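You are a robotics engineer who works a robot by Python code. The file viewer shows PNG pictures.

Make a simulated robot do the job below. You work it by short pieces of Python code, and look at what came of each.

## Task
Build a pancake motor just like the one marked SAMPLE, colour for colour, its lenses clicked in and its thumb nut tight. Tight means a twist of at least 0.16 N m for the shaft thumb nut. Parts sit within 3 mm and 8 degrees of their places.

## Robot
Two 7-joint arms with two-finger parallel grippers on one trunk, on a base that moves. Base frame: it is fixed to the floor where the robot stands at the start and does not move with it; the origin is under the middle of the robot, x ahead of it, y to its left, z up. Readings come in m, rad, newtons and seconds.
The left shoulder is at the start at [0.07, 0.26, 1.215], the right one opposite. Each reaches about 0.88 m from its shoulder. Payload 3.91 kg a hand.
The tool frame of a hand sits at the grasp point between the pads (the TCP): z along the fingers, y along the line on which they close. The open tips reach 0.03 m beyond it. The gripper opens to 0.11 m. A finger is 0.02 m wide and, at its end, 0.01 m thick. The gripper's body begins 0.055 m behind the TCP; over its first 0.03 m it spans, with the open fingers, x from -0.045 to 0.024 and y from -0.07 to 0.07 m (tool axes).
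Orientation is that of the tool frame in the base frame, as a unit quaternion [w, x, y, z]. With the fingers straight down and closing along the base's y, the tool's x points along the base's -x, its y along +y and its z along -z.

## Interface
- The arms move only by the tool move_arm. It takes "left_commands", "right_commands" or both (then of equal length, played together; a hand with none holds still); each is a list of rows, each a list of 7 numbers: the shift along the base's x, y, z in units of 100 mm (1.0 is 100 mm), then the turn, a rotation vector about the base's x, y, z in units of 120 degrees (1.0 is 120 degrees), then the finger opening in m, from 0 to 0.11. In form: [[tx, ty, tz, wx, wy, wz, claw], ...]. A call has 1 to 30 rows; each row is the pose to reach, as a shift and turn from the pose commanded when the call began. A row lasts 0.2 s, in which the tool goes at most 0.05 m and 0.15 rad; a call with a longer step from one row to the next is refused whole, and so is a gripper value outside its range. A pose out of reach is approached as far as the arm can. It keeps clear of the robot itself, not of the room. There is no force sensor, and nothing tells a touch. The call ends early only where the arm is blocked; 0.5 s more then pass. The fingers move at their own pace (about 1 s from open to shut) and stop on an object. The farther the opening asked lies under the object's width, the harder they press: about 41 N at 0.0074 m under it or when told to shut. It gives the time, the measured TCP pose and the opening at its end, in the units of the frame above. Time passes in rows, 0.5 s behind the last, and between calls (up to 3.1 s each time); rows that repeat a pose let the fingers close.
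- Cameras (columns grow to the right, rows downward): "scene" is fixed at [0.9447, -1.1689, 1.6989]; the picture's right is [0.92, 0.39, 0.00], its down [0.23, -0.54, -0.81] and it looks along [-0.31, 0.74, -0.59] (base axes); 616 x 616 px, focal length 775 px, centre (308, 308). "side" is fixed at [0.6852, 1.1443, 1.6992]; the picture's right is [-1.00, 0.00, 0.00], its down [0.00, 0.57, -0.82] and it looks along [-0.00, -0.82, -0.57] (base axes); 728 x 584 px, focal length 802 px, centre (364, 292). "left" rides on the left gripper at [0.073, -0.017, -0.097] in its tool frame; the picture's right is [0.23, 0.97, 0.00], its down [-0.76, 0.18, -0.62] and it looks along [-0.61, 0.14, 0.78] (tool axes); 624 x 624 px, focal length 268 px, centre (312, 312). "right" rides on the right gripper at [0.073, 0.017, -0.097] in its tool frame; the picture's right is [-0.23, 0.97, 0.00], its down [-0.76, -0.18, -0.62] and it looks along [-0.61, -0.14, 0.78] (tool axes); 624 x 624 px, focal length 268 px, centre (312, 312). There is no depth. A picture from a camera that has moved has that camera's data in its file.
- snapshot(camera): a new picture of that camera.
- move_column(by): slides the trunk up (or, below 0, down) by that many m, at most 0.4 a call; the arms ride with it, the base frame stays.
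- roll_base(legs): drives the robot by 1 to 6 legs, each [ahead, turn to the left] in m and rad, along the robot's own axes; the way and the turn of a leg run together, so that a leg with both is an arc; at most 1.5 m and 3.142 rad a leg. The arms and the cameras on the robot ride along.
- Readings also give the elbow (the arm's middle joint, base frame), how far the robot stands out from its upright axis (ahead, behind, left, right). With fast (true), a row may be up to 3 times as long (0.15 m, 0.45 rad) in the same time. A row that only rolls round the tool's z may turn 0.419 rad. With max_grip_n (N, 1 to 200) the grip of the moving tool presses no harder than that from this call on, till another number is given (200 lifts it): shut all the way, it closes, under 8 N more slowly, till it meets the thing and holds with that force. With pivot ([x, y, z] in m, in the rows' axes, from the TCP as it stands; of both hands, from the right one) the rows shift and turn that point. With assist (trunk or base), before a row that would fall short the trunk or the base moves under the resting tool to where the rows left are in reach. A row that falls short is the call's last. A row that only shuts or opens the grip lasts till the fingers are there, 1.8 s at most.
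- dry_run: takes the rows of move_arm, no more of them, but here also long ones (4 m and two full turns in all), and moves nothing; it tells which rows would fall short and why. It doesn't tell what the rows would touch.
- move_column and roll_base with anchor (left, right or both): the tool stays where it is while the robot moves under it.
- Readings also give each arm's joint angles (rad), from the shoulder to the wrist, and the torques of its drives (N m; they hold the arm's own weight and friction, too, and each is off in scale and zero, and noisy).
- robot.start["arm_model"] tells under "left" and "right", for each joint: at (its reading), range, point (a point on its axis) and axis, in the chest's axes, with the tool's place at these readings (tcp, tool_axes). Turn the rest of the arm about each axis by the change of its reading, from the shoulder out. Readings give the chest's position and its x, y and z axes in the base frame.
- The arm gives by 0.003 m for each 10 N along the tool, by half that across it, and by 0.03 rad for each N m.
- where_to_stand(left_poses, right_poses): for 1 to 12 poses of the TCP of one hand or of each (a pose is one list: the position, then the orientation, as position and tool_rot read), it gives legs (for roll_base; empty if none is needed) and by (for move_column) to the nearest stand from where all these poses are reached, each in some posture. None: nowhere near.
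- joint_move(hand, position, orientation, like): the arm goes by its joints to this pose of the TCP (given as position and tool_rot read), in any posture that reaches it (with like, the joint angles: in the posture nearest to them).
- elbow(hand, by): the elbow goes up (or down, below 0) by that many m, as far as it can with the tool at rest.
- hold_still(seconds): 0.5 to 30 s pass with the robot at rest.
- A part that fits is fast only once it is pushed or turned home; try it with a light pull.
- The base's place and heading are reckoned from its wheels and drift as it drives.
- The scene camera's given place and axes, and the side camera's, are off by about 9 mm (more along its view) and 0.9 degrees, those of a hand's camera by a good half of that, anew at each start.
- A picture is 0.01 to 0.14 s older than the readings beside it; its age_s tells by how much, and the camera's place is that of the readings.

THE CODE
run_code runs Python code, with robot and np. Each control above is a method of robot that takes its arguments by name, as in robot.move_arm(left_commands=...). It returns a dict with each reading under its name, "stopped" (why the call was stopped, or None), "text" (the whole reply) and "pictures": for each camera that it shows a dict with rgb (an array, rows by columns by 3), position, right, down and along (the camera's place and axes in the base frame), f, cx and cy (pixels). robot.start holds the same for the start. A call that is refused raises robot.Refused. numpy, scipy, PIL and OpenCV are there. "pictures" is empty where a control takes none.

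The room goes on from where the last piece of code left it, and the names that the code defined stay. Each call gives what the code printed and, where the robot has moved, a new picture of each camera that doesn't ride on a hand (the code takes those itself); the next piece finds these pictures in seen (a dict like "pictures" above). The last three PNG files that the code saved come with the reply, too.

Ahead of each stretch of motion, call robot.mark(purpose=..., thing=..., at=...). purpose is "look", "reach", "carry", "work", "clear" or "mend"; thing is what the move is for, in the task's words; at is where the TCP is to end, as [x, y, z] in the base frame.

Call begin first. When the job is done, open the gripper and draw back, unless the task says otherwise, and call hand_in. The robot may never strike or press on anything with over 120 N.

Request:
begin()

```text
The code runs in /workdir/runs/start0.
t: 0.0
left_position: [0.6035, 0.2018, 1.1202]
left_tool_rot: [-0.001, 0.001, 1.0, 0.0]
left_finger_gap: 0.1098
left_joint angles: [2.073, 0.283, -1.993, 1.281, -1.459, 0.536, 2.496]
left_joint torques: [19.9, -2.71, 5.77, -7.38, -0.06, 0.04, -0.15]
left_elbow: [0.4021, 0.34, 1.3818]
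right_position: [0.3448, -0.5436, 1.1554]
right_tool_rot: [0.0, -0.001, 1.0, 0.0]
right_finger_gap: 0.11
right_joint angles: [0.012, 2.253, -0.024, 1.993, -1.243, 0.609, 2.084]
right_joint torques: [8.66, 16.09, 5.99, -2.82, 0.01, 0.01, 0.0]
right_elbow: [0.0992, -0.555, 1.4528]
trunk travel left (down, up): [-0.725, 0.215]
robot x, y, heading: [0.0012, 0.0008, -0.001]
stands out: [0.658, 0.284, 0.42, 0.635]
chest position: [0.0009, -0.0003, 1.215]
chest axes: [[1.0, 0.0, -0.0002], [0.0, 1.0, 0.0002], [0.0002, -0.0002, 1.0]]
at 0 s; pictures: scene, side
```

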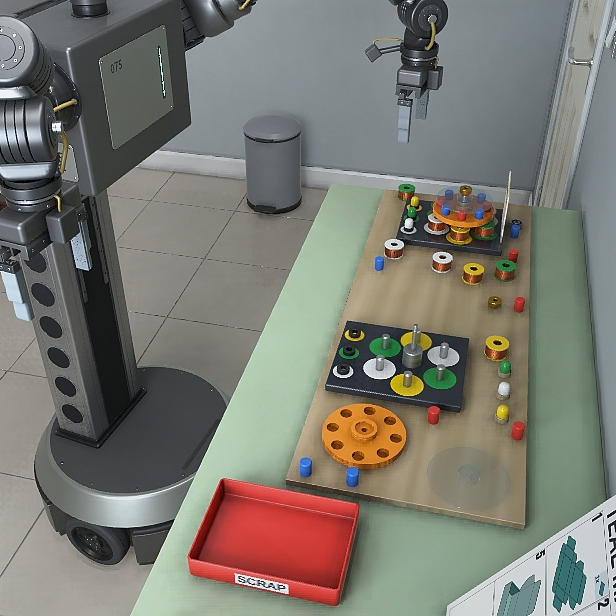

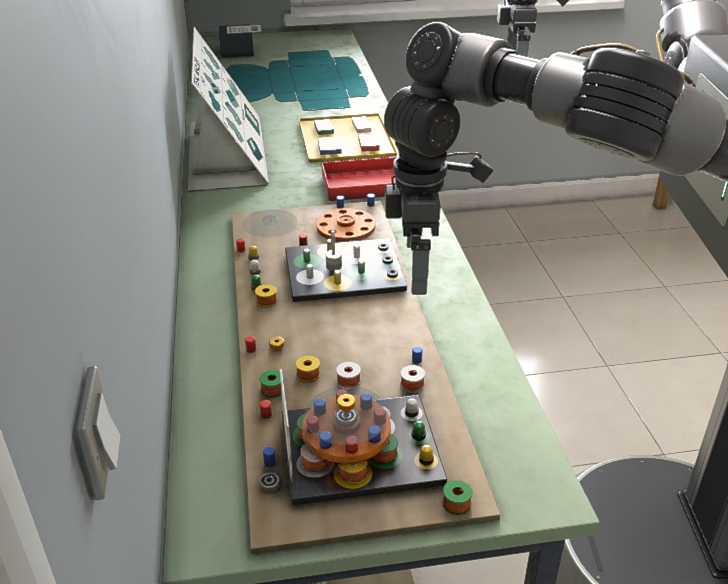

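```python
import numpy as np, cv2, os
from PIL import Image
print(robot.start.keys())
print(robot.start['arm_model'])
print(robot.start['text'] if 'text' in robot.start else '')
P={}
for c in ['scene','side','left','right']:
    r=robot.snapshot(camera=c)
    p=r['pictures'][c]; P[c]=p
    print(c,{k:v for k,v in p.items() if k!='rgb'})
    Image.fromarray(p['rgb']).save(f'{c}0.png')
def crop(p,x0,y0,x1,y1,s,name):
    im=Image.fromarray(p['rgb']).crop((x0,y0,x1,y1)).resize((int((x1-x0)*s),int((y1-y0)*s)),Image.LANCZOS); im.save(name)
crop(P['scene'],280,160,560,540,3.2,'a.png')
crop(P['side'],220,180,520,560,3.2,'b.png')
crop(P['left'],0,0,624,624,1.7,'c.png')
print(os.getcwd())
```

```text
dict_keys(['stopped', 'text', 't', 'left_position', 'left_tool_rot', 'left_finger_gap', 'left_joint angles', 'left_joint torques', 'left_elbow', 'right_position', 'right_tool_rot', 'right_finger_gap', 'right_joint angles', 'right_joint torques', 'right_elbow', 'trunk travel left (down, up)', 'robot x, y, heading', 'stands out', 'chest position', 'chest axes', 'pictures', 'arm_model'])
{'left': {'at': [2.07293, 0.28309, -1.99352, 1.28107, -1.45997, 0.53582, 2.4953], 'range': [[-1.15192, 2.96706], [-0.40143, 2.56563], [-2.56563, 2.56563], [0.03491, 2.51327], [-1.46608, 1.46608], [-2.00713, 2.00713], [-3.00197, 3.00197]], 'point': [[0.0698, 0.188, 0.0001], [0.0698, 0.2603, 0.0], [0.1654, 0.292, 0.0525], [0.4013, 0.3389, 0.1676], [0.572, 0.1787, 0.1614], [0.6036, 0.2025, 0.0948], [0.6036, 0.2025, 0.0398]], 'axis': [[0.0, -1.0, 0.0002], [-0.4815, 0.0001, 0.8765], [-0.8416, -0.2793, -0.4623], [0.3387, 0.3938, -0.8545], [-0.6864, -0.5178, -0.5107], [-0.6022, 0.7984, -0.0002], [-0.0003, 0.0, 1.0]], 'slides': [False, False, False, False, False, False, False], 'tcp': [0.6036, 0.2025, -0.0952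], 'tool_axes': [[-1.0, 0.0001, -0.0003], [0.0001, 1.0, 0.0], [0.0003, 0.0, -1.0]]}, 'right': {'at': [0.01204, 2.25252, -0.02409, 1.99282, -1.24285, 0.60912, 2.08392], 'range': [[-1.15192, 2.96706], [-0.40143, 2.56563], [-2.56563, 2.56563], [0.03491, 2.51327], [-1.46608, 1.46608], [-2.00713, 2.00713], [-3.00197, 3.00197]], 'point': [[0.0698, -0.1876, 0.0001], [0.0698, -0.26, 0.0001], [0.0689, -0.3481, 0.0717], [0.0979, -0.5542, 0.2384], [0.3228, -0.5058, 0.1949], [0.3446, -0.5444, 0.1313], [0.3446, -0.5444, 0.0763]], 'axis': [[0.0, -1.0, 0.0002], [-0.9999, 0.0, -0.0122], [-0.0077, -0.7764, 0.6302], [0.0146, 0.6301, 0.7764], [0.4025, -0.7145, 0.5723], [0.8712, 0.4909, 0.0001], [0.0001, 0.0, -1.0]], 'slides': [False, False, False, False, False, False, False], 'tcp': [0.3446, -0.5444, -0.0587], 'tool_axes': [[-1.0, 0.0001, -0.0001], [0.0001, 1.0, 0.0], [0.0001, 0.0, -1.0]]}}
t: 0.0
left_position: [0.6035, 0.2018, 1.1202]
left_tool_rot: [-0.001, 0.001, 1.0, 0.0]
left_finger_gap: 0.1098
left_joint angles: [2.073, 0.283, -1.993, 1.281, -1.459, 0.536, 2.496]
left_joint torques: [19.9, -2.71, 5.77, -7.38, -0.06, 0.04, -0.15]
left_elbow: [0.4021, 0.34, 1.3818]
right_position: [0.3448, -0.5436, 1.1554]
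right_tool_rot: [0.0, -0.001, 1.0, 0.0]
right_finger_gap: 0.11
right_joint angles: [0.012, 2.253, -0.024, 1.993, -1.243, 0.609, 2.084]
right_joint torques: [8.66, 16.09, 5.99, -2.82, 0.01, 0.01, 0.0]
right_elbow: [0.0992, -0.555, 1.4528]
trunk travel left (down, up): [-0.725, 0.215]
robot x, y, heading: [0.0012, 0.0008, -0.001]
stands out: [0.658, 0.284, 0.42, 0.635]
chest position: [0.0009, -0.0003, 1.215]
chest axes: [[1.0, 0.0, -0.0002], [0.0, 1.0, 0.0002], [0.0002, -0.0002, 1.0]]
scene {'position': array([ 0.9447, -1.1689,  1.6989]), 'right': array([0.9225, 0.3859, 0.    ]), 'down': array([ 0.2278, -0.5445, -0.8072]), 'along': array([-0.3115,  0.7447, -0.5902]), 'f': 774.8, 'cx': 308.0, 'cy': 308.0, 'age_s': 0.085}
side {'position': array([0.6852, 1.1443, 1.6992]), 'right': array([-1.    ,  0.0021,  0.    ]), 'down': array([ 0.0012,  0.5664, -0.8241]), 'along': array([-0.0018, -0.8241, -0.5664]), 'f': 802.3, 'cx': 364.0, 'cy': 292.0, 'age_s': 0.097}
left {'position': array([0.5318, 0.1864, 1.216 ]), 'right': array([-0.2278,  0.9738, -0.0015]), 'down': array([0.761 , 0.179 , 0.6234]), 'along': array([ 0.6074,  0.1409, -0.7818]), 'f': 267.6, 'cx': 312.0, 'cy': 312.0, 'age_s': 0.044}
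right {'position': array([ 0.2718, -0.5275,  1.2531]), 'right': array([ 0.2271,  0.9739, -0.001 ]), 'down': array([ 0.7615, -0.1769,  0.6235]), 'along': array([ 0.6071, -0.1423, -0.7818]), 'f': 267.6, 'cx': 312.0, 'cy': 312.0, 'age_s': 0.031}
/workdir/runs/start0
at 0 s; pictures: a.png, b.png, c.png
```

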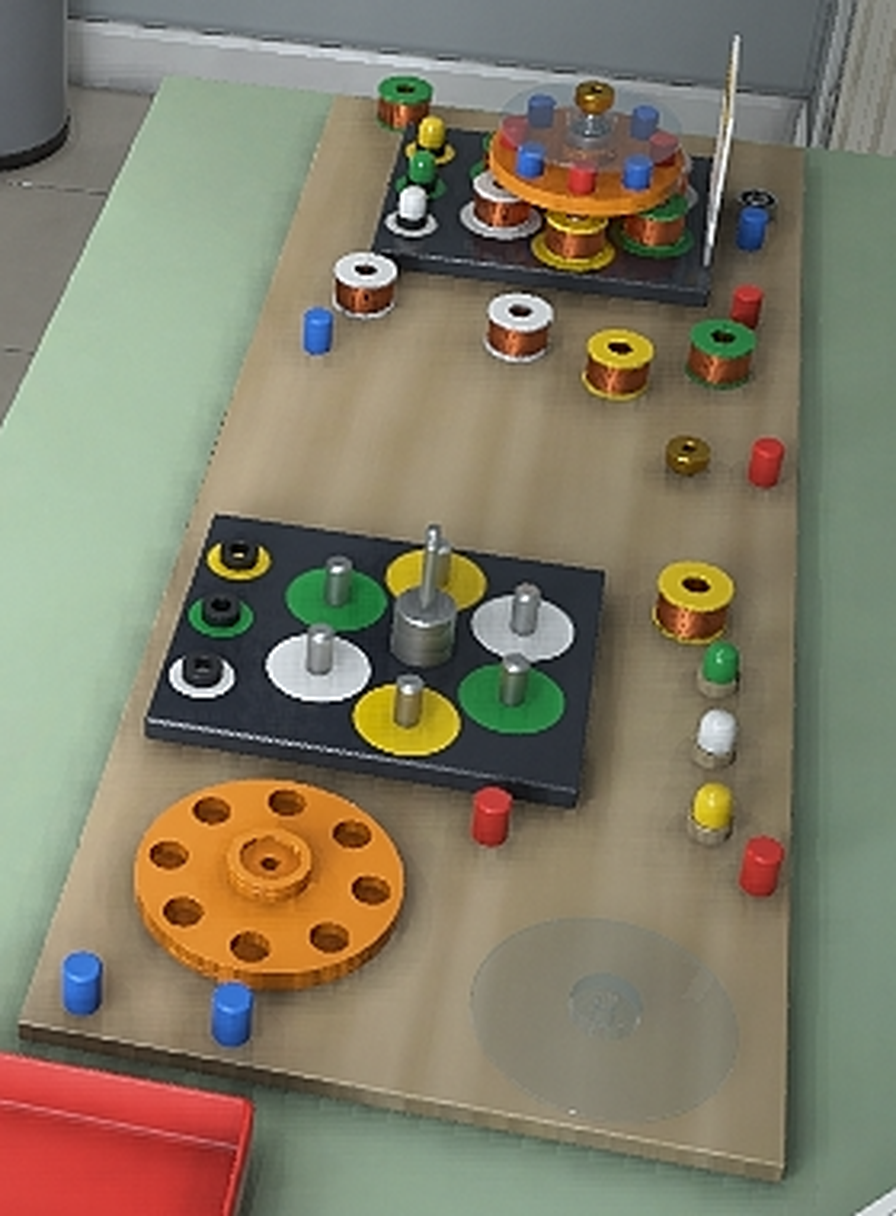

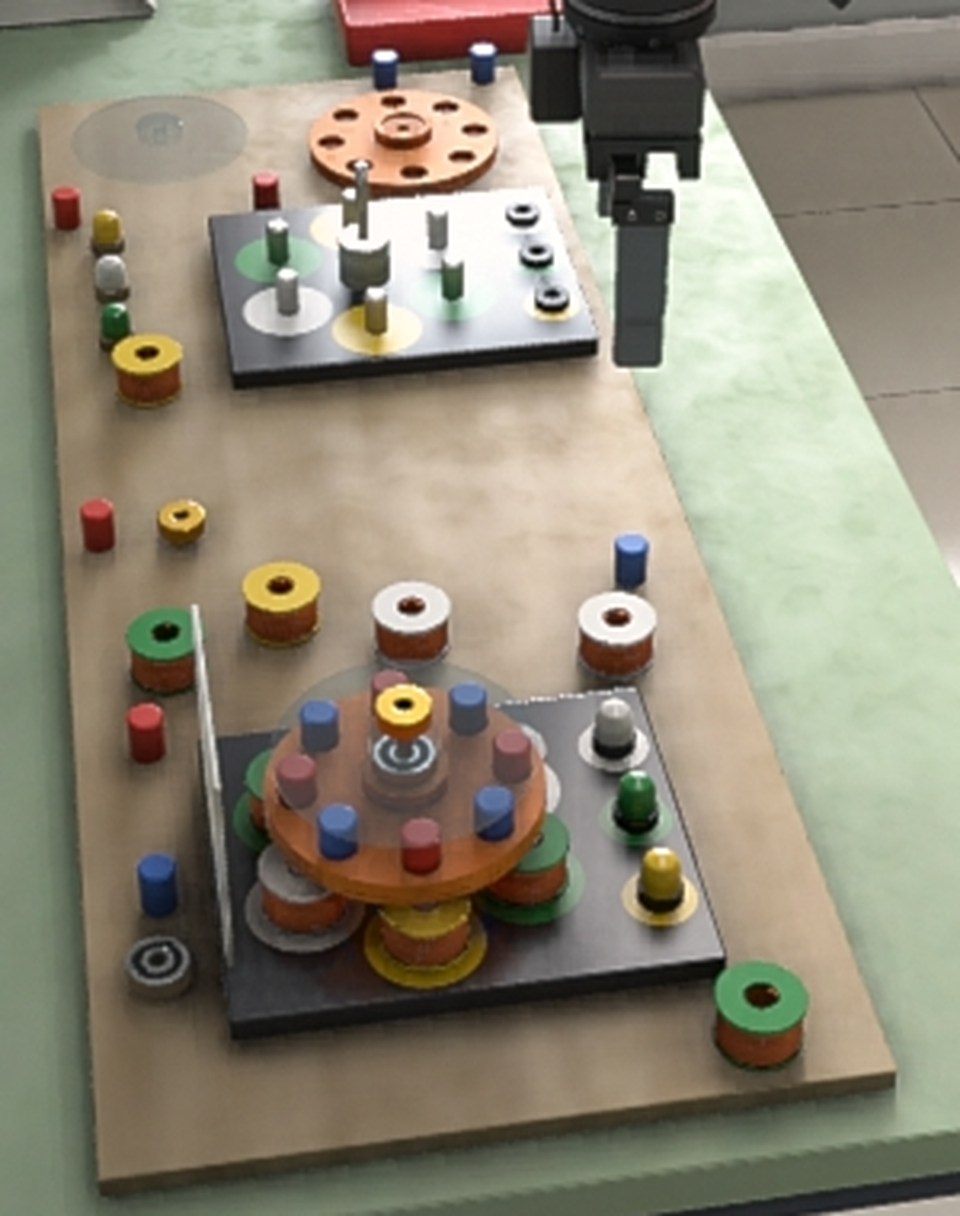

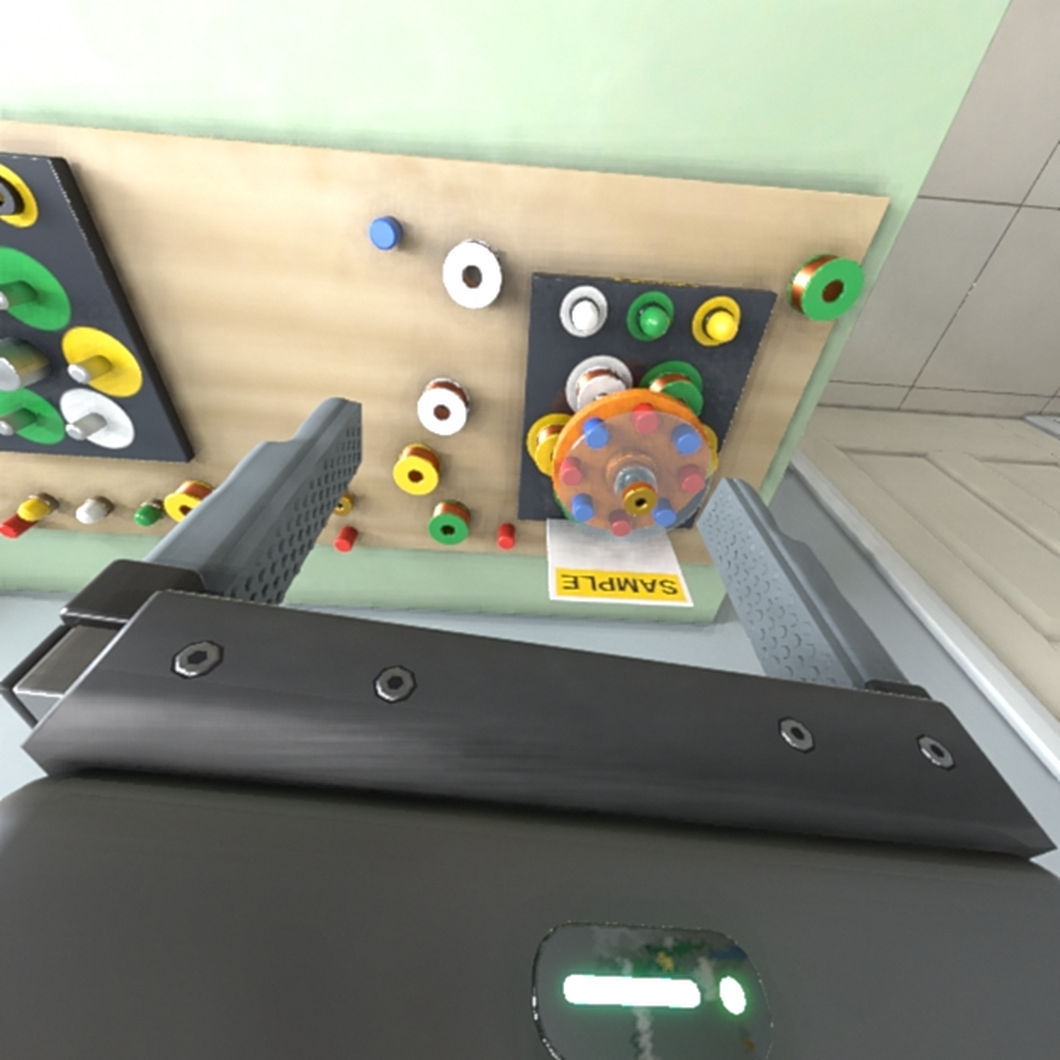

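```python
crop(P['right'],0,0,624,624,1.7,'a.png')
crop(P['side'],270,360,460,520,6,'b.png')
crop(P['scene'],385,165,535,275,7,'c.png')
```

```text
at 0 s; pictures: a.png, b.png, c.png
```

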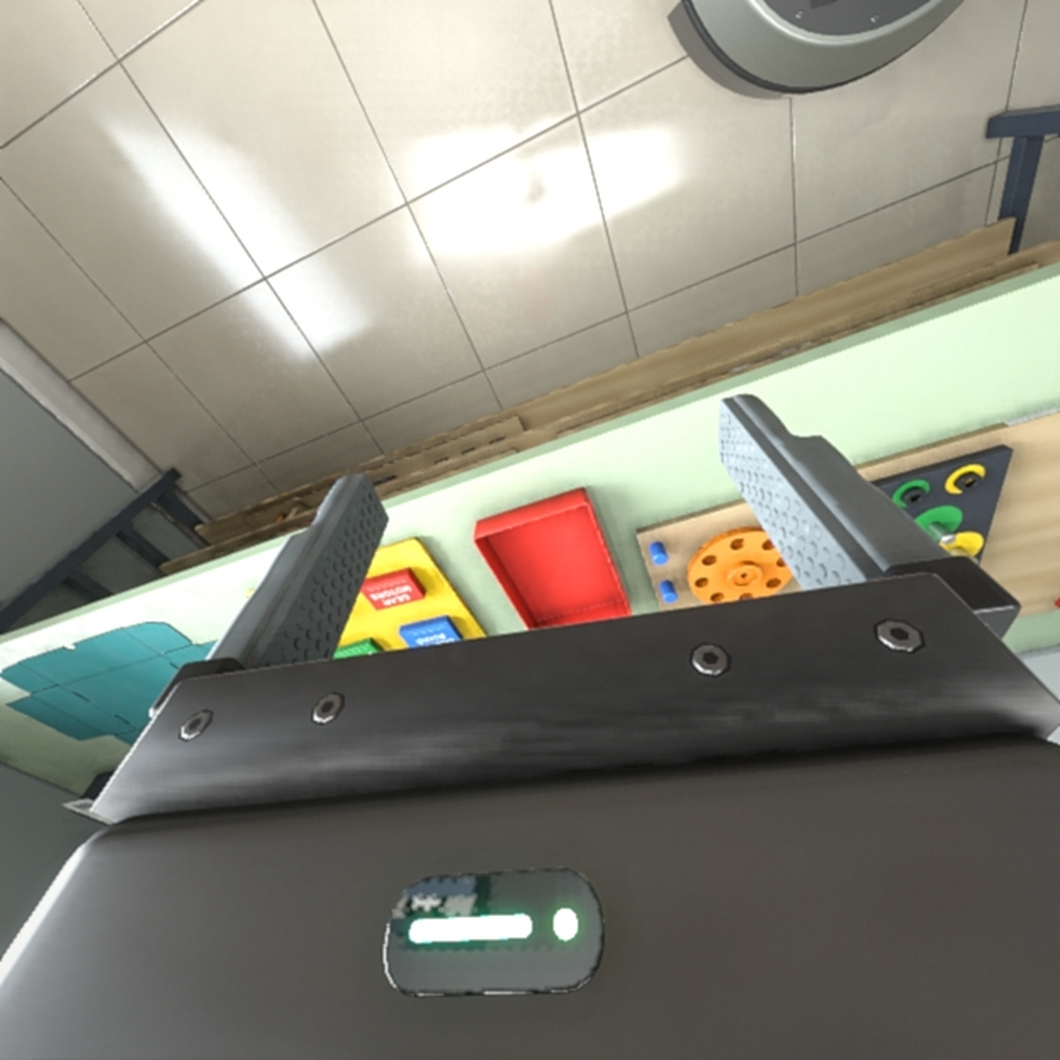

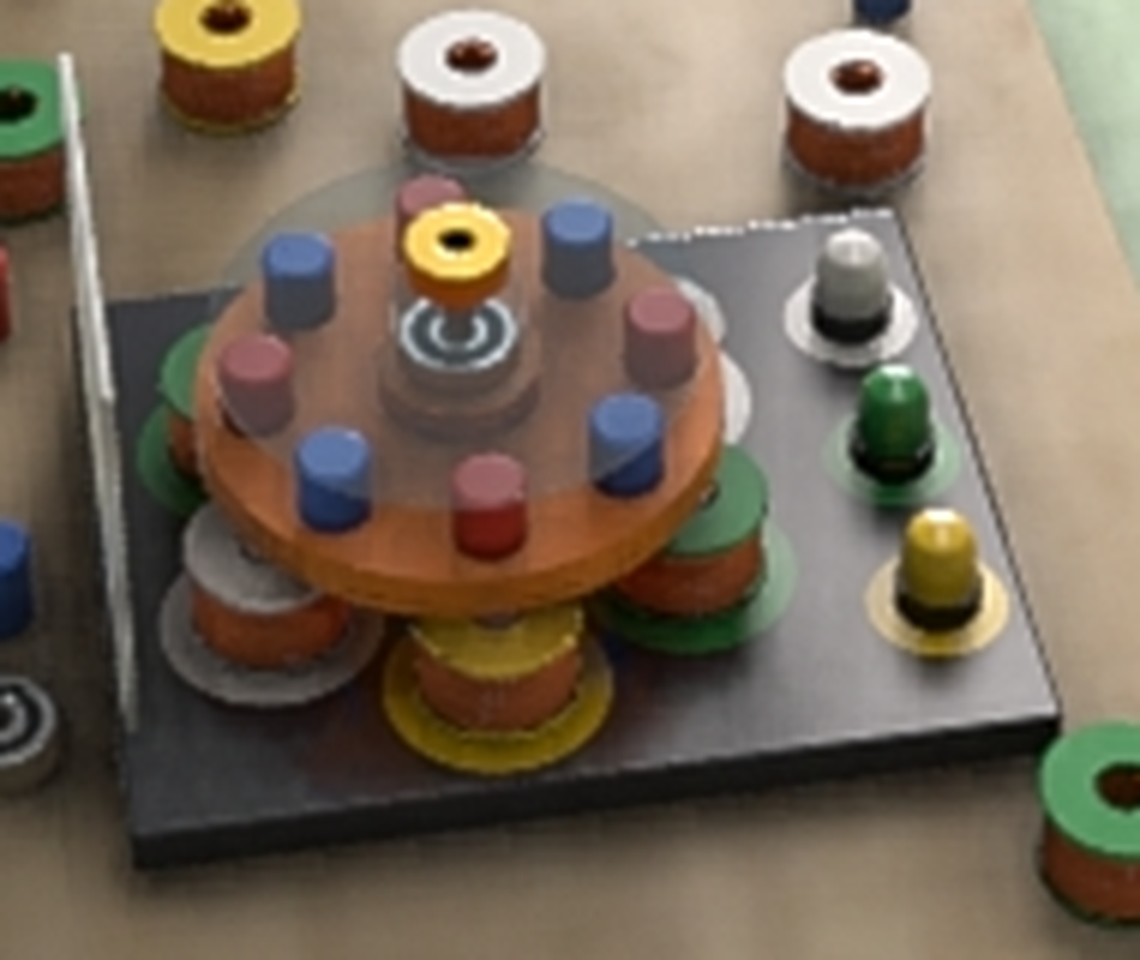

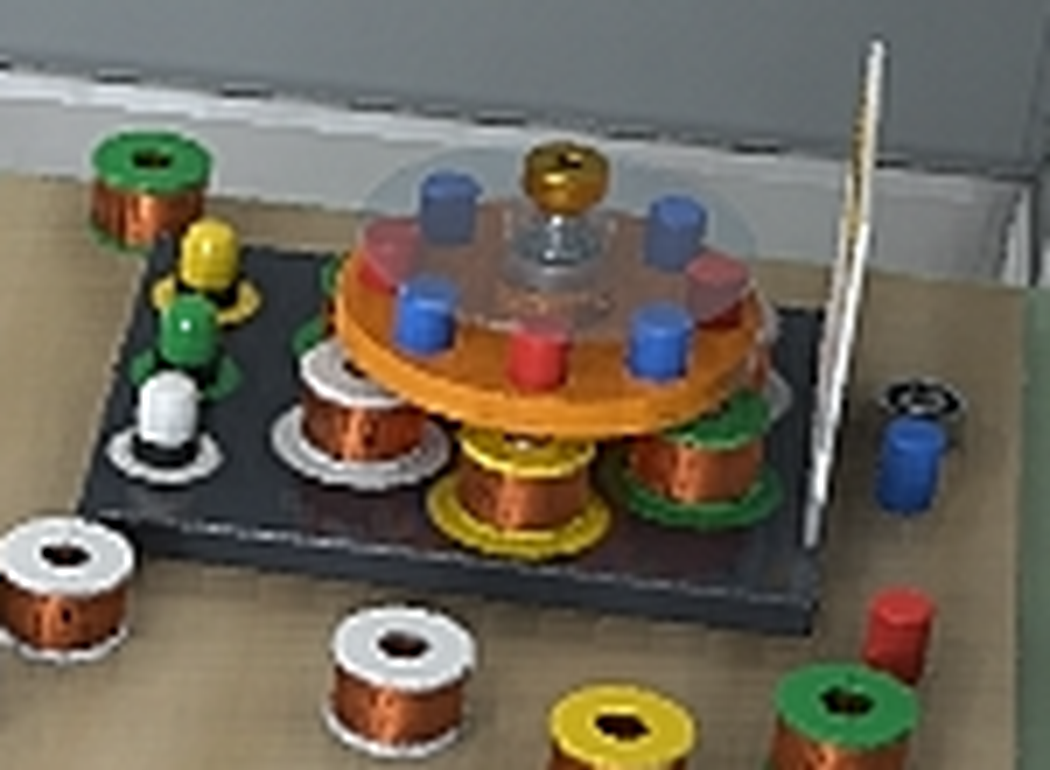

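```python
from scipy.spatial.transform import Rotation as Rot
from scipy.optimize import least_squares
np.set_printoptions(precision=4,suppress=True,linewidth=160)
def cam(p): return dict(o=np.array(p['position'],float),R=Rot.from_matrix(np.array([p['right'],p['down'],p['along']]).T).as_matrix(),f=p['f'],cx=p['cx'],cy=p['cy'])
def proj(c,X):
    q=(np.asarray(X,float)-c['o'])@c['R']; return np.stack([c['cx']+c['f']*q[...,0]/q[...,2],c['cy']+c['f']*q[...,1]/q[...,2]],-1)
def ray(c,uv):
    d=c['R']@np.array([(uv[0]-c['cx'])/c['f'],(uv[1]-c['cy'])/c['f'],1]); return d/np.linalg.norm(d)
def onz(c,uv,z):
    d=ray(c,uv); return c['o']+d*(z-c['o'][2])/d[2]
def tri(obs):
    A=np.zeros((3,3));b=np.zeros(3)
    for c,uv in obs:
        d=ray(c,uv);M=np.eye(3)-np.outer(d,d);A+=M;b+=M@c['o']
    return np.linalg.solve(A,b)
C={k:cam(v) for k,v in P.items()}
S=lambda x,y:(280+x/3.2,160+y/3.2); D=lambda x,y:(220+x/3.2,180+y/3.2); L=lambda x,y:(x/1.7,y/1.7)
O={'cg1':dict(scene=S(405,89),side=D(762,995),left=L(832,288)),
'cw1':dict(scene=S(365,270),side=D(616,617),left=L(471,275)),
'cw2':dict(scene=S(520,311),side=D(411,606),left=L(441,411)),
'cy1':dict(scene=S(620,348),side=D(281,585),left=L(415,475)),
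'cg2':dict(scene=S(722,338),side=D(165,632),left=L(448,529)),
'cy2':dict(scene=S(695,585),side=D(147,353),left=L(183,506)),
'nut':dict(scene=S(688,449),side=D(181,515)),
'snut':dict(scene=S(594,92),side=D(403,705),left=L(640,501)),
'b1':dict(scene=S(318,316),side=D(631,546),left=L(384,233)),
'r1':dict(scene=S(766,447),side=D(97,510),left=L(343,544)),
'r2':dict(scene=S(747,293),side=D(145,714),left=L(506,541)),
'b2':dict(scene=S(753,215),side=D(156,865)),
'brg':dict(scene=S(757,199),side=D(157,958)),
'shaft':dict(scene=S(433,528),side=D(361,165)),
'rotor':dict(scene=S(269,863),side=D(403,127),right=L(744,576)),
'b3':dict(scene=S(82,964),side=D(482,50),right=L(657,549)),
'b4':dict(scene=S(231,995),side=D(385,57),right=L(667,588)),
'r3':dict(scene=S(491,799),side=D(265,180)),
'r4':dict(scene=S(762,848),side=D(65,195)),
'cover':dict(scene=S(605,1003),side=D(159,127)),
'lg':dict(scene=S(722,650),side=D(114,308)),
'lw':dict(scene=S(718,717),side=D(110,261)),
'ly':dict(scene=S(713,791),side=D(105,216)),
'sy':dict(scene=S(239,551),side=D(552,293),right=L(969,481)),
'sg':dict(scene=S(220,605),side=D(536,251),right=L(914,495)),
'sw':dict(scene=S(202,666),side=D(521,210)),
'pg1':dict(scene=S(339,564),side=D(452,257)),
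'pw1':dict(scene=S(320,632),side=D(436,213)),
'py1':dict(scene=S(409,683),side=D(352,193)),
'pg2':dict(scene=S(515,660),side=D(277,226)),
'pw2':dict(scene=S(527,591),side=D(287,275)),
'py2':dict(scene=S(440,547),side=D(375,292)),
'boardA':dict(scene=S(20,1024),side=D(514,67),right=L(637,530)),
'boardB':dict(scene=S(785,1166),side=D(39,107)),
'boardC':dict(scene=S(804,150),side=D(100,1183)),
'boardD':dict(scene=S(335,96),side=D(895,1073),left=L(889,197)),
'plA':dict(scene=S(216,515),side=D(597,342),left=L(52,157)),
'plB':dict(scene=S(605,572),side=D(234,375),left=L(186,461)),
'plC':dict(scene=S(577,790),side=D(209,216)),
'plD':dict(scene=S(146,719),side=D(545,188)),
}
names=list(O); cn=['scene','side','left','right']
def adj(c,v): return dict(c,o=c['o']+v[:3],R=Rot.from_rotvec(v[3:]).as_matrix()@c['R'])
X0=np.array([tri([(C[c],uv) for c,uv in O[n].items()]) for n in names])
def res(v):
    cs={c:adj(C[c],v[6*i:6*i+6]) for i,c in enumerate(cn)}; X=v[24:].reshape(-1,3); r=[]
    for n,x in zip(names,X):
        for c,uv in O[n].items(): r+=list((proj(cs[c],x)-uv)/0.6)
    for i,c in enumerate(cn):
        k=1 if i<2 else .55
        r+=list(v[6*i:6*i+3]/(.006*k))+list(v[6*i+3:6*i+6]/(.01*k))
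    return np.array(r)
s=least_squares(res,np.r_[np.zeros(24),X0.ravel()],loss='soft_l1')
print(s.x[:24].reshape(4,6))
C1={c:adj(C[c],s.x[6*i:6*i+6]) for i,c in enumerate(cn)}
X1=dict(zip(names,s.x[24:].reshape(-1,3)))
for n in names: print(n,X1[n],[np.round(proj(C1[c],X1[n])-uv,1) for c,uv in O[n].items()])
```

```text
[[-0.      0.     -0.0035 -0.0013 -0.0009 -0.0088]
 [-0.0015  0.0042  0.0035  0.0014 -0.0008 -0.0087]
 [-0.001  -0.0023 -0.0011  0.0017  0.0029 -0.0087]
 [ 0.0015  0.0009  0.0011 -0.0058 -0.0036  0.011 ]]
cg1 [0.5481 0.4047 0.8603] [array([-0.3,  0.2]), array([ 0.1, -0. ]), array([0.1, 0.3])]
cw1 [0.5953 0.1569 0.8601] [array([ 0.2, -0. ]), array([0.1, 0. ]), array([-0., -0.])]
cw2 [0.699  0.1467 0.8599] [array([-0.,  0.]), array([-0.1, -0.1]), array([ 0.1, -0.1])]
cy1 [0.7658 0.1296 0.8598] [array([-0.1, -0.2]), array([-0.2,  0.1]), array([-0.1, -0.1])]
cg2 [0.822  0.1654 0.8594] [array([ 0.2, -0.2]), array([0. , 0.2]), array([-0.2, -0.1])]
cy2 [ 0.8531 -0.085   0.8586] [array([-0.6,  0.5]), array([ 0.3, -0.4]), array([0.4, 1.4])]
nut [0.8236 0.0557 0.8481] [array([-0.2, -0. ]), array([-0.2,  0. ])]
snut [0.7007 0.3057 0.937 ] [array([ 0.2, -0.3]), array([-0.,  0.]), array([-0.1, -0.2])]
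b1 [0.5838 0.0973 0.8578] [array([ 0.5, -0.1]), array([-0. ,  0.1]), array([-0.1, -0.2])]
r1 [0.867  0.0624 0.8571] [array([ 0.2, -0.1]), array([0.1, 0.1]), array([-0.1, -0.1])]
r2 [0.8264 0.2248 0.8583] [array([-0. , -0.1]), array([0.2, 0.3]), array([-0.3,  0.3])]
b2 [0.8128 0.3241 0.8583] [array([0., 0.]), array([ 0., -0.])]
brg [0.8094 0.3683 0.8463] [array([-0., -0.]), array([-0.,  0.])]
shaft [ 0.7293 -0.1784  0.9287] [array([0.1, 0. ]), array([ 0.1, -0. ])]
rotor [ 0.7073 -0.36    0.8525] [array([ 0.3, -0.6]), array([-0.2, -0.2]), array([-0.8, -2.3])]
b3 [ 0.6512 -0.4589  0.8573] [array([-0.3,  0.6]), array([0.4, 0.2]), array([1.3, 2.9])]
b4 [ 0.7193 -0.4502  0.8567] [array([-0.2,  0.5]), array([0.4, 0.2]), array([0.9, 2.4])]
r3 [ 0.7946 -0.2836  0.8566] [array([0.3, 0.1]), array([ 0.4, -0. ])]
r4 [ 0.922  -0.2669  0.8562] [array([0.2, 0. ]), array([0.3, 0. ])]
cover [ 0.873  -0.3782  0.8429] [array([-0., -0.]), array([-0.1,  0. ])]
lg [ 0.8773 -0.1317  0.8585] [array([0.1, 0. ]), array([ 0.1, -0. ])]
lw [ 0.8851 -0.1844  0.8583] [array([0., 0.]), array([ 0., -0.])]
ly [ 0.8932 -0.2384  0.8577] [array([0.2, 0. ]), array([ 0.3, -0. ])]
sy [ 0.616  -0.146   0.8576] [array([-0.1, -0.3]), array([-0.2,  0.1]), array([-0.2, -0.1])]
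sg [ 0.6231 -0.1949  0.8575] [array([0.2, 0.2]), array([ 0.2, -0.2]), array([ 0.1, -0.1])]
sw [ 0.6308 -0.2441  0.8568] [array([0.2, 0.1]), array([ 0.2, -0.1])]
pg1 [ 0.6761 -0.159   0.8755] [array([-0.2, -0.1]), array([-0.3,  0.1])]
pw1 [ 0.6843 -0.2141  0.8733] [array([0.3, 0.1]), array([ 0.4, -0.1])]
py1 [ 0.7377 -0.2366  0.8745] [array([-0., -0.]), array([-0.,  0.])]
pg2 [ 0.7827 -0.1986  0.874 ] [array([0.1, 0. ]), array([ 0.1, -0. ])]
pw2 [ 0.7744 -0.1421  0.8743] [array([-0.1, -0. ]), array([-0.1,  0. ])]
py2 [ 0.7217 -0.1229  0.8743] [array([-0.2, -0. ]), array([-0.2,  0. ])]
boardA [ 0.6299 -0.4799  0.8324] [array([-0. , -0.4]), array([-0.5,  0.2]), array([-0.6, -0.2])]
boardB [ 0.9631 -0.4285  0.8311] [array([-0.3, -0. ]), array([-0.7, -0. ])]
boardC [0.8246 0.4762 0.8324] [array([-0.7, -0. ]), array([-0.3,  0. ])]
boardD [0.4918 0.4246 0.8336] [array([0.2, 0.4]), array([ 0.2, -0.1]), array([0.1, 0.1])]
plA [ 0.5901 -0.1081  0.8476] [array([0.4, 0. ]), array([-0.,  0.]), array([-0. , -0.1])]
plB [ 0.8041 -0.0774  0.8482] [array([-0.4,  0. ]), array([-0.5, -0.5]), array([ 0.3, -0.1])]
plC [ 0.8301 -0.2528  0.8484] [array([-0.1, -0. ]), array([-0.1,  0. ])]
plD [ 0.6148 -0.2845  0.8485] [array([-0.2, -0.1]), array([-0.3,  0.1])]
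at 0 s; pictures: none, as the robot has not moved
```

```python
th=np.radians(8.75); U=np.array([np.cos(th),np.sin(th),0]); V=np.array([-np.sin(th),np.cos(th),0])
uv=lambda X:np.array([X@U,X@V,X[2]])
for n in names: print(n,uv(X1[n]))
print('edge',uv(onz(C1['side'],(598,522),0.82)),uv(onz(C1['side'],(355,30),0.82)),uv(onz(C1['scene'],(331,185),0.82)),uv(onz(C1['scene'],(132,614),0.82)),uv(onz(C1['side'],(165,582),0.82)))
print('corner',uv(tri([(C1['side'],(598,522)),(C1['scene'],(331,185))])))
for nm,p in [('foot',(1008,250)),('base',(790,97)),('base2',(690,60))]:
    print(nm,uv(onz(C1['right'],L(*p),0.0)))
for z in [0.1,0.2,0.3]:
    print(z,[uv(onz(C1['right'],L(*p),z)) for p in [(1008,220),(520,415),(988,120),(1055,110)]])
crop(P['scene'],470,325,540,450,8,'a.png')
crop(P['scene'],310,310,480,480,6.5,'b.png')
crop(P['left'],290,150,460,330,6,'c.png')
```

```text
cg1 [0.6033 0.3166 0.8603]
cw1 [0.6122 0.0645 0.8601]
cw2 [0.7132 0.0387 0.8599]
cy1 [0.7766 0.0116 0.8598]
cg2 [0.8376 0.0385 0.8594]
cy2 [ 0.8302 -0.2138  0.8586]
nut [ 0.8225 -0.0703  0.8481]
snut [0.739  0.1956 0.937 ]
b1 [0.5918 0.0073 0.8578]
r1 [ 0.8664 -0.0702  0.8571]
r2 [0.851  0.0964 0.8583]
b2 [0.8526 0.1967 0.8583]
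brg [0.856  0.2409 0.8463]
shaft [ 0.6937 -0.2873  0.9287]
rotor [ 0.6443 -0.4634  0.8525]
b3 [ 0.5738 -0.5526  0.8573]
b4 [ 0.6425 -0.5544  0.8567]
r3 [ 0.7422 -0.4012  0.8566]
r4 [ 0.8706 -0.4041  0.8562]
cover [ 0.8053 -0.5066  0.8429]
lg [ 0.8471 -0.2636  0.8585]
lw [ 0.8468 -0.3169  0.8583]
ly [ 0.8466 -0.3715  0.8577]
sy [ 0.5866 -0.238   0.8576]
sg [ 0.5862 -0.2874  0.8575]
sw [ 0.5863 -0.3373  0.8568]
pg1 [ 0.644  -0.26    0.8755]
pw1 [ 0.6437 -0.3157  0.8733]
py1 [ 0.6932 -0.346   0.8745]
pg2 [ 0.7433 -0.3153  0.874 ]
pw2 [ 0.7437 -0.2583  0.8743]
py2 [ 0.6946 -0.2313  0.8743]
boardA [ 0.5496 -0.5701  0.8324]
boardB [ 0.8867 -0.57    0.8311]
boardC [0.8874 0.3452 0.8324]
boardD [0.5507 0.3448 0.8336]
plA [ 0.5668 -0.1966  0.8476]
plB [ 0.7829 -0.1988  0.8482]
plC [ 0.782  -0.3761  0.8484]
plD [ 0.5644 -0.3747  0.8485]
edge [0.417  0.3673 0.82  ] [ 0.3985 -1.916   0.82  ] [0.4154 0.3677 0.82  ] [ 0.4156 -0.8139  0.82  ] [0.9982 0.3673 0.82  ]
corner [0.4162 0.3671 0.82  ]
foot [0.7415 0.4214 0.    ]
base [ 0.2781 -0.0477  0.    ]
base2 [ 0.1533 -0.2254  0.    ]
0.1 [array([0.6346, 0.3297, 0.1   ]), array([ 0.6703, -0.7863,  0.1   ]), array([0.4391, 0.2561, 0.1   ]), array([0.468 , 0.3686, 0.1   ])]
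0.2 [array([0.5961, 0.2524, 0.2   ]), array([ 0.6287, -0.7668,  0.2   ]), array([0.4175, 0.1853, 0.2   ]), array([0.4439, 0.288 , 0.2   ])]
0.3 [array([0.5576, 0.1751, 0.3   ]), array([ 0.5871, -0.7474,  0.3   ]), array([0.3959, 0.1144, 0.3   ]), array([0.4198, 0.2073, 0.3   ])]
at 0 s; pictures: a.png, b.png, c.png
```

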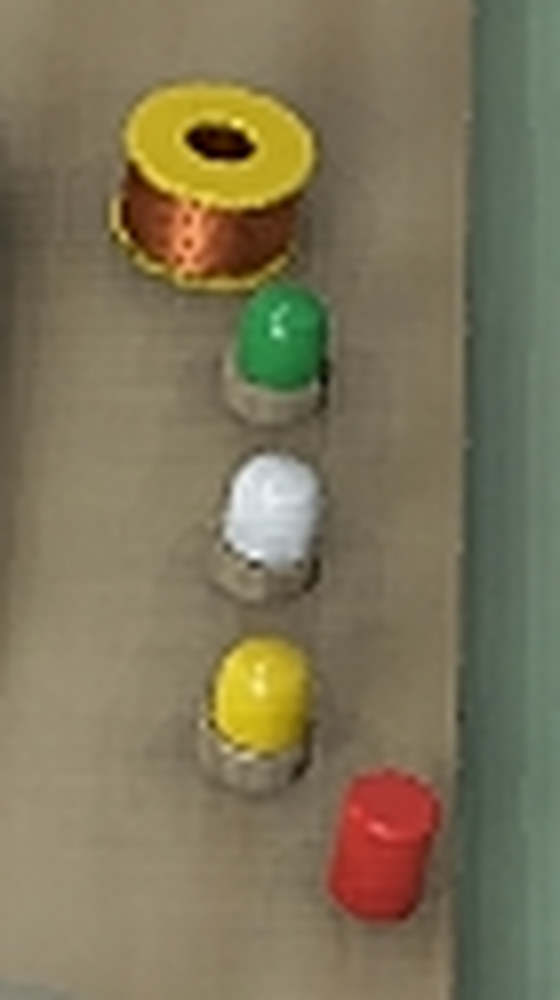

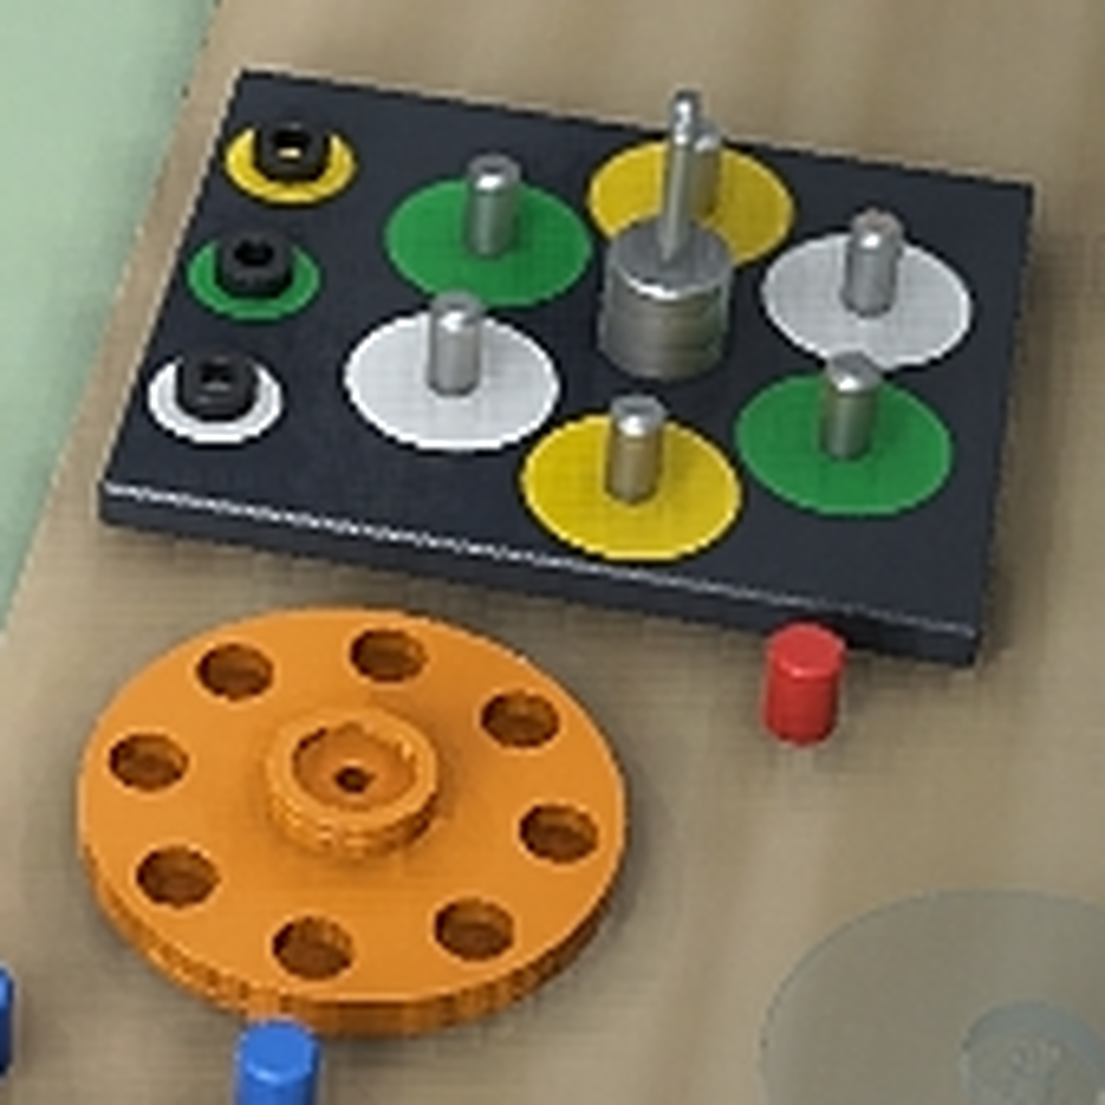

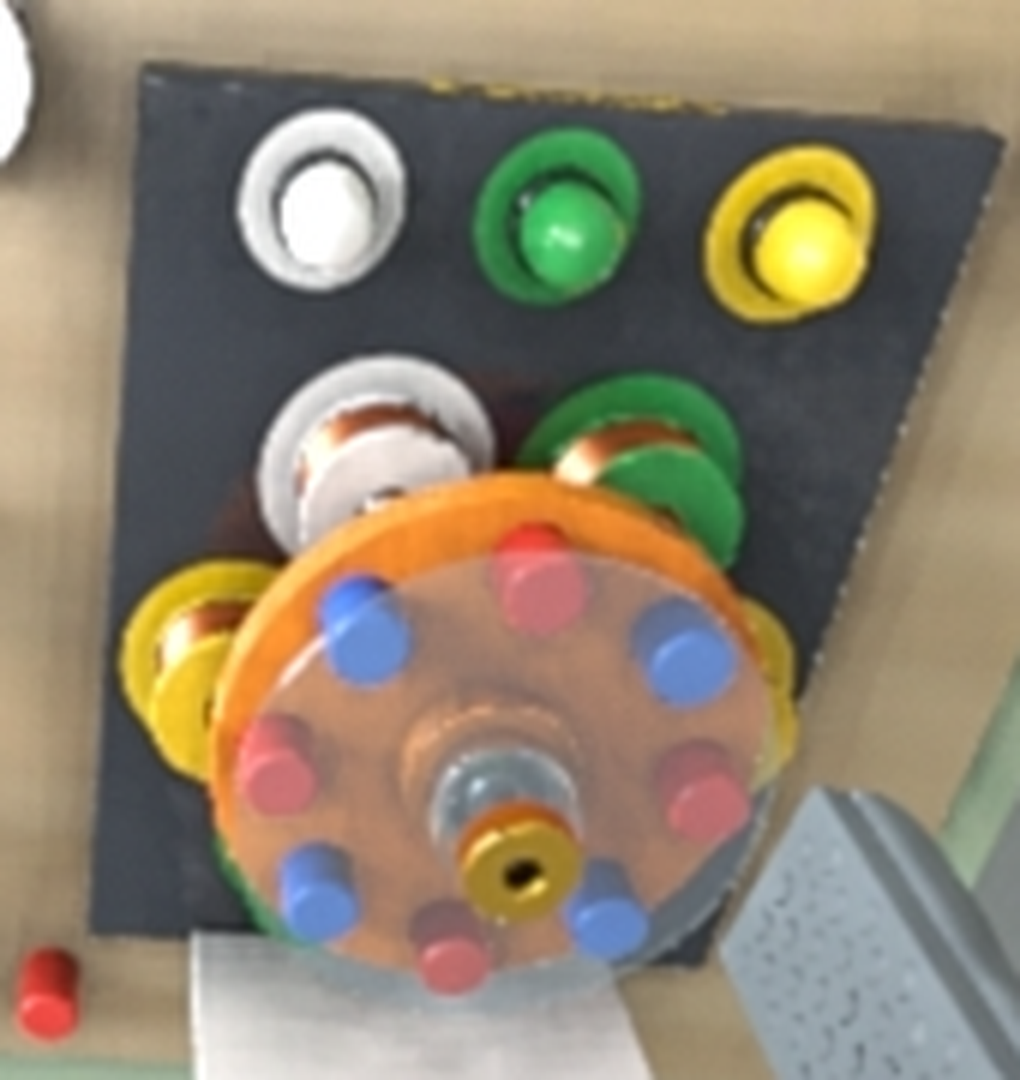

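```python
AM=robot.start['arm_model']
def fk(h,q,full=False):
    m=AM[h]; R=np.eye(3); t=np.zeros(3); pts=[];axs=[]
    for i in range(7):
        a=np.array(m['axis'][i]);a=a/np.linalg.norm(a);p=np.array(m['point'][i])
        pts.append(R@p+t);axs.append(R@a)
        Ri=Rot.from_rotvec(a*(q[i]-m['at'][i])).as_matrix()
        t=R@(p-Ri@p)+t; R=R@Ri
    pos=R@np.array(m['tcp'])+t; Rt=R@np.array(m['tool_axes']).T
    return (pos,Rt,np.array(pts),np.array(axs)) if full else (pos,Rt)
R0=np.diag([-1.,1,-1])
def Rdown(yaw): return Rot.from_euler('z',yaw).as_matrix()@R0
def ik(h,pos,Rt,q0,it=120,wc=0.05):
    rg=np.array(AM[h]['range']); mid=rg.mean(1); half=(rg[:,1]-rg[:,0])/2; q=np.array(q0,float)
    for k in range(it):
        p,R,pts,axs=fk(h,q,True)
        e=np.r_[pos-p,Rot.from_matrix(Rt@R.T).as_rotvec()*0.3]
        J=np.r_[np.cross(axs,p-pts).T,axs.T*0.3]
        Jp=J.T@np.linalg.inv(J@J.T+1e-4*np.eye(6))
        g=-((q-mid)/half)**5/half
        dq=Jp@e+(np.eye(7)-Jp@J)@g*(0.3 if k<it-15 else 0)
        dq*=min(1,0.3/np.abs(dq).max()+1e-12)
        q=np.clip(q+dq,rg[:,0],rg[:,1])
    p,R=fk(h,q); err=np.linalg.norm(pos-p)+0.3*np.linalg.norm(Rot.from_matrix(Rt@R.T).as_rotvec())
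    return q,err,np.minimum(q-rg[:,0],rg[:,1]-q).min()
Lset=['cg1','cw1','cg2','brg','b1','r2','pg2','pw1','shaft']; Rset=['cy2','lg','r4','cover','b3','rotor','sy','sw','nut','shaft']
for (u0,v0,cz) in [(0.22,-0.2,1.215),(0.22,-0.2,1.30)]:
  print(u0,v0,cz)
  for h,ss in [('left',Lset),('right',Rset)]:
    for n in ss:
        p=uv(X1[n]); out=[]
        for z in [0.868,1.0]:
            q,e,mg=ik(h,np.array([p[0]-u0,p[1]-v0,z-cz]),Rdown(0),AM[h]['at'],60)
            out.append((np.round(q,2),round(e,4),round(mg,2)))
        print(h,n,*out[0],*out[1])
```

```text
0.22 -0.2 1.215
left cg1 [ 1.61  1.33 -1.94  1.91 -1.26 -0.1   2.14] 0.0 0.21 [ 2.35  1.3  -2.35  2.02 -1.47  0.16  2.22] 0.0028 0.0
left cw1 [ 1.67  0.68 -2.08  2.24 -1.17 -0.21  3.  ] 0.0188 0.0 [ 2.14  0.66 -2.19  2.38 -1.08  0.14  3.  ] 0.0537 0.0
left cg2 [ 1.61  0.36 -2.01  1.21 -1.18  0.18  2.45] 0.0 0.28 [ 1.92  0.35 -2.14  1.34 -1.21  0.42  2.54] 0.0 0.26
left brg [ 1.58  0.56 -2.07  0.84 -1.19  0.33  1.92] 0.0 0.28 [ 1.9   0.55 -2.29  0.99 -1.25  0.53  2.  ] 0.0 0.21
left b1 [ 1.67  0.49 -2.1   2.29 -1.14 -0.24  3.  ] 0.0894 0.0 [ 2.26  0.38 -2.37  2.43 -0.79  0.09  3.  ] 0.1174 0.0
left r2 [ 1.6   0.42 -2.02  1.11 -1.18  0.22  2.3 ] 0.0 0.28 [ 1.92  0.41 -2.19  1.25 -1.22  0.45  2.39] 0.0 0.25
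left pg2 [ 1.52 -0.4  -1.9   0.82 -1.31  0.17  2.83] 0.0087 0.0 [ 1.86 -0.38 -1.95  1.03 -1.28  0.49  3.  ] 0.0 0.0
left pw1 [ 1.38 -0.31 -1.61  1.29 -1.47 -0.19  3.  ] 0.0719 0.0 [ 1.71 -0.3  -1.55  1.44 -1.47  0.12  3.  ] 0.1277 0.0
left shaft [ 1.45 -0.24 -1.69  1.22 -1.44 -0.08  3.  ] 0.0091 0.0 [ 1.74 -0.23 -1.63  1.34 -1.47  0.18  3.  ] 0.061 0.0
right cy2 [-1.15  2.57  1.04  1.53 -0.98  0.15  3.  ] 0.4865 0.0 [-1.15  2.57  1.2   1.47 -1.2   0.33  3.  ] 0.4269 0.0
right lg [-1.15  2.57  0.94  1.46 -0.9   0.23  2.98] 0.4536 0.0 [-1.15  2.57  1.14  1.41 -1.19  0.36  2.89] 0.3811 0.0
right r4 [-1.15  2.57  0.77  1.33 -0.82  0.36  2.71] 0.3307 0.0 [-1.15  2.57  1.    1.26 -1.19  0.44  2.56] 0.2472 0.0
right cover [-1.15  2.57  0.63  1.52 -0.75  0.29  2.65] 0.1562 0.0 [-1.15  2.57  0.93  1.52 -1.17  0.38  2.53] 0.0333 0.0
right b3 [-1.14  2.38  0.44  2.32 -0.73 -0.26  2.83] 0.0 0.01 [-0.7   2.34  0.48  2.46 -0.91  0.09  2.94] 0.0 0.05
right rotor [-1.15  2.57  0.65  2.14 -0.78 -0.11  3.  ] 0.0749 0.0 [-0.98  2.53  0.87  2.25 -1.02  0.18  3.  ] 0.0261 0.0
right sy [-1.15  2.57  1.08  2.34 -1.15 -0.23  3.  ] 0.357 0.0 [-1.15  2.57  1.34  2.36 -1.22  0.08  3.  ] 0.2733 0.0
right sw [-1.15  2.57  0.93  2.35 -1.02 -0.27  3.  ] 0.2467 0.0 [-1.1   2.57  1.17  2.43 -1.09  0.08  3.  ] 0.1791 0.0
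right nut [-1.15  2.57  1.25  1.57 -1.17  0.03  3.  ] 0.6273 0.0 [-1.15  2.57  1.38  1.5  -1.31  0.21  3.  ] 0.5664 0.0
right shaft [-1.15  2.57  1.07  1.99 -1.07 -0.06  3.  ] 0.2959 0.0 [-1.15  2.57  1.33  1.99 -1.3   0.19  3.  ] 0.1847 0.0
0.22 -0.2 1.3
left cg1 [ 1.23  1.27 -1.76  1.76 -1.08 -0.19  2.03] 0.0 0.39 [ 1.86  1.34 -2.06  1.97 -1.36 -0.02  2.18] 0.0 0.11
left cw1 [ 1.39  0.69 -1.99  2.06 -1.15 -0.37  2.89] 0.0 0.11 [ 1.84  0.67 -2.13  2.31 -1.14 -0.1   3.  ] 0.0376 0.0
left cg2 [ 1.39  0.31 -1.89  1.   -1.16  0.05  2.29] 0.0 0.3 [ 1.72  0.36 -2.06  1.28 -1.19  0.26  2.5 ] 0.0 0.27
left brg [ 1.37  0.45 -2.03  0.56 -1.11  0.35  1.8 ] 0.0 0.36 [ 1.7   0.57 -2.15  0.93 -1.21  0.38  1.97] 0.0 0.25
left b1 [ 1.33  0.54 -1.92  2.1  -1.26 -0.42  3.  ] 0.0314 0.0 [ 1.91  0.43 -2.25  2.36 -0.98 -0.13  3.  ] 0.1069 0.0
left r2 [ 1.39  0.37 -1.9   0.89 -1.15  0.11  2.14] 0.0 0.31 [ 1.72  0.43 -2.09  1.18 -1.2   0.29  2.35] 0.0 0.27
left pg2 [ 1.3  -0.4  -1.91  0.51 -1.26  0.06  2.62] 0.082 0.0 [ 1.65 -0.39 -1.92  0.93 -1.3   0.28  2.92] 0.0 0.01
left pw1 [ 1.23 -0.32 -1.71  1.12 -1.41 -0.28  3.  ] 0.0033 0.0 [ 1.5  -0.3  -1.59  1.37 -1.47 -0.08  3.  ] 0.1009 0.0
left shaft [ 1.3  -0.28 -1.8   1.05 -1.31 -0.15  2.9 ] 0.0 0.1 [ 1.53 -0.24 -1.64  1.28 -1.47 -0.02  3.  ] 0.0345 0.0
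right cy2 [-1.15  2.57  0.95  1.54 -0.86  0.04  3.  ] 0.5595 0.0 [-1.15  2.57  1.1   1.51 -1.06  0.21  3.  ] 0.4565 0.0
right lg [-1.15  2.57  0.83  1.47 -0.75  0.13  3.  ] 0.53 0.0 [-1.15  2.57  1.01  1.45 -1.    0.28  2.95] 0.42 0.0
right r4 [-1.15  2.57  0.66  1.33 -0.64  0.28  2.78] 0.4224 0.0 [-1.15  2.57  0.85  1.31 -0.94  0.39  2.67] 0.2911 0.0
right cover [-1.15  2.57  0.51  1.48 -0.54  0.22  2.7 ] 0.2779 0.0 [-1.15  2.57  0.73  1.53 -0.89  0.32  2.61] 0.0997 0.0
right b3 [-1.15  2.57  0.18  2.18 -0.33 -0.36  2.77] 0.134 0.0 [-0.99  2.36  0.45  2.39 -0.81 -0.16  2.88] 0.0 0.12
right rotor [-1.15  2.57  0.51  2.04 -0.57 -0.23  2.97] 0.2152 0.0 [-1.15  2.57  0.77  2.19 -0.92 -0.03  3.  ] 0.0202 0.0
right sy [-1.15  2.57  0.96  2.3  -1.14 -0.39  3.  ] 0.4483 0.0 [-1.15  2.57  1.16  2.35 -1.16 -0.13  3.  ] 0.3187 0.0
right sw [-1.15  2.57  0.82  2.29 -0.96 -0.44  3.  ] 0.3504 0.0 [-1.15  2.57  1.02  2.39 -1.06 -0.16  3.  ] 0.2083 0.0
right nut [-1.15  2.57  1.18  1.61 -1.1  -0.09  3.  ] 0.6929 0.0 [-1.15  2.57  1.3   1.55 -1.22  0.09  3.  ] 0.5991 0.0
right shaft [-1.15  2.57  0.94  1.96 -0.95 -0.2   3.  ] 0.3983 0.0 [-1.15  2.57  1.15  2.   -1.15  0.03  3.  ] 0.2484 0.0
at 0 s; pictures: none, as the robot has not moved
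```

```python
def grid(p,c,x0,y0,x1,y1,s,name,pts=None,labels=None):
    im=np.array(Image.fromarray(p['rgb']).crop((x0,y0,x1,y1)).resize((int((x1-x0)*s),int((y1-y0)*s)),Image.BICUBIC))
    if pts is not None:
        for i,X in enumerate(pts):
            q=(proj(c,X)-[x0,y0])*s
            cv2.circle(im,(int(round(q[0]-.5)),int(round(q[1]-.5))),2,(255,0,255),-1)
            if labels: cv2.putText(im,labels[i],(int(q[0])+4,int(q[1])-4),0,0.4,(255,0,0),1)
    Image.fromarray(im).save(name)
tcp=np.array(robot.start['left_position'])
pts=[tcp+R0@np.array([x,0.0,z]) for x in [-0.06,-0.04,-0.02,0,0.02,0.04,0.06,0.08,0.1] for z in [0.03,0,-0.055,-0.085,-0.115,-0.145]]
grid(P['side'],C1['side'],360,100,520,310,5,'a.png',pts)
grid(P['scene'],C1['scene'],350,0,470,160,6,'b.png',pts)
s1=tri([(C1['side'],D(194,606)),(C1['left'],L(551,599)),(C1['scene'],(385+872/7,165+110/7))])
s1=tri([(C1['side'],D(194,606)),(C1['left'],L(551,599))])
s2=tri([(C1['side'],(270+108/6,360+400/6)),(C1['left'],L(693,605)),(C1['scene'],(385+877/7,165+43/7))])
print(uv(s1),uv(s2), uv(onz(C1['side'],(270+130/6,360+727/6),0.848)),uv(onz(C1['scene'],(385+812/7,165+545/7),0.848)))
for p in [(132,836),(1058,714),(893,211),(75,303)]: print(uv(onz(C1['side'],(270+p[0]/6,360+p[1]/6),0.848)))
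```

```text
[0.8255 0.1374 0.9579] [0.8252 0.2556 0.9578] [0.825 0.251 0.848] [0.8261 0.1422 0.848 ]
[0.8275 0.2836 0.848 ]
[0.6106 0.2825 0.848 ]
[0.6105 0.1055 0.848 ]
[0.8261 0.1054 0.848 ]
at 0 s; pictures: a.png, b.png
```

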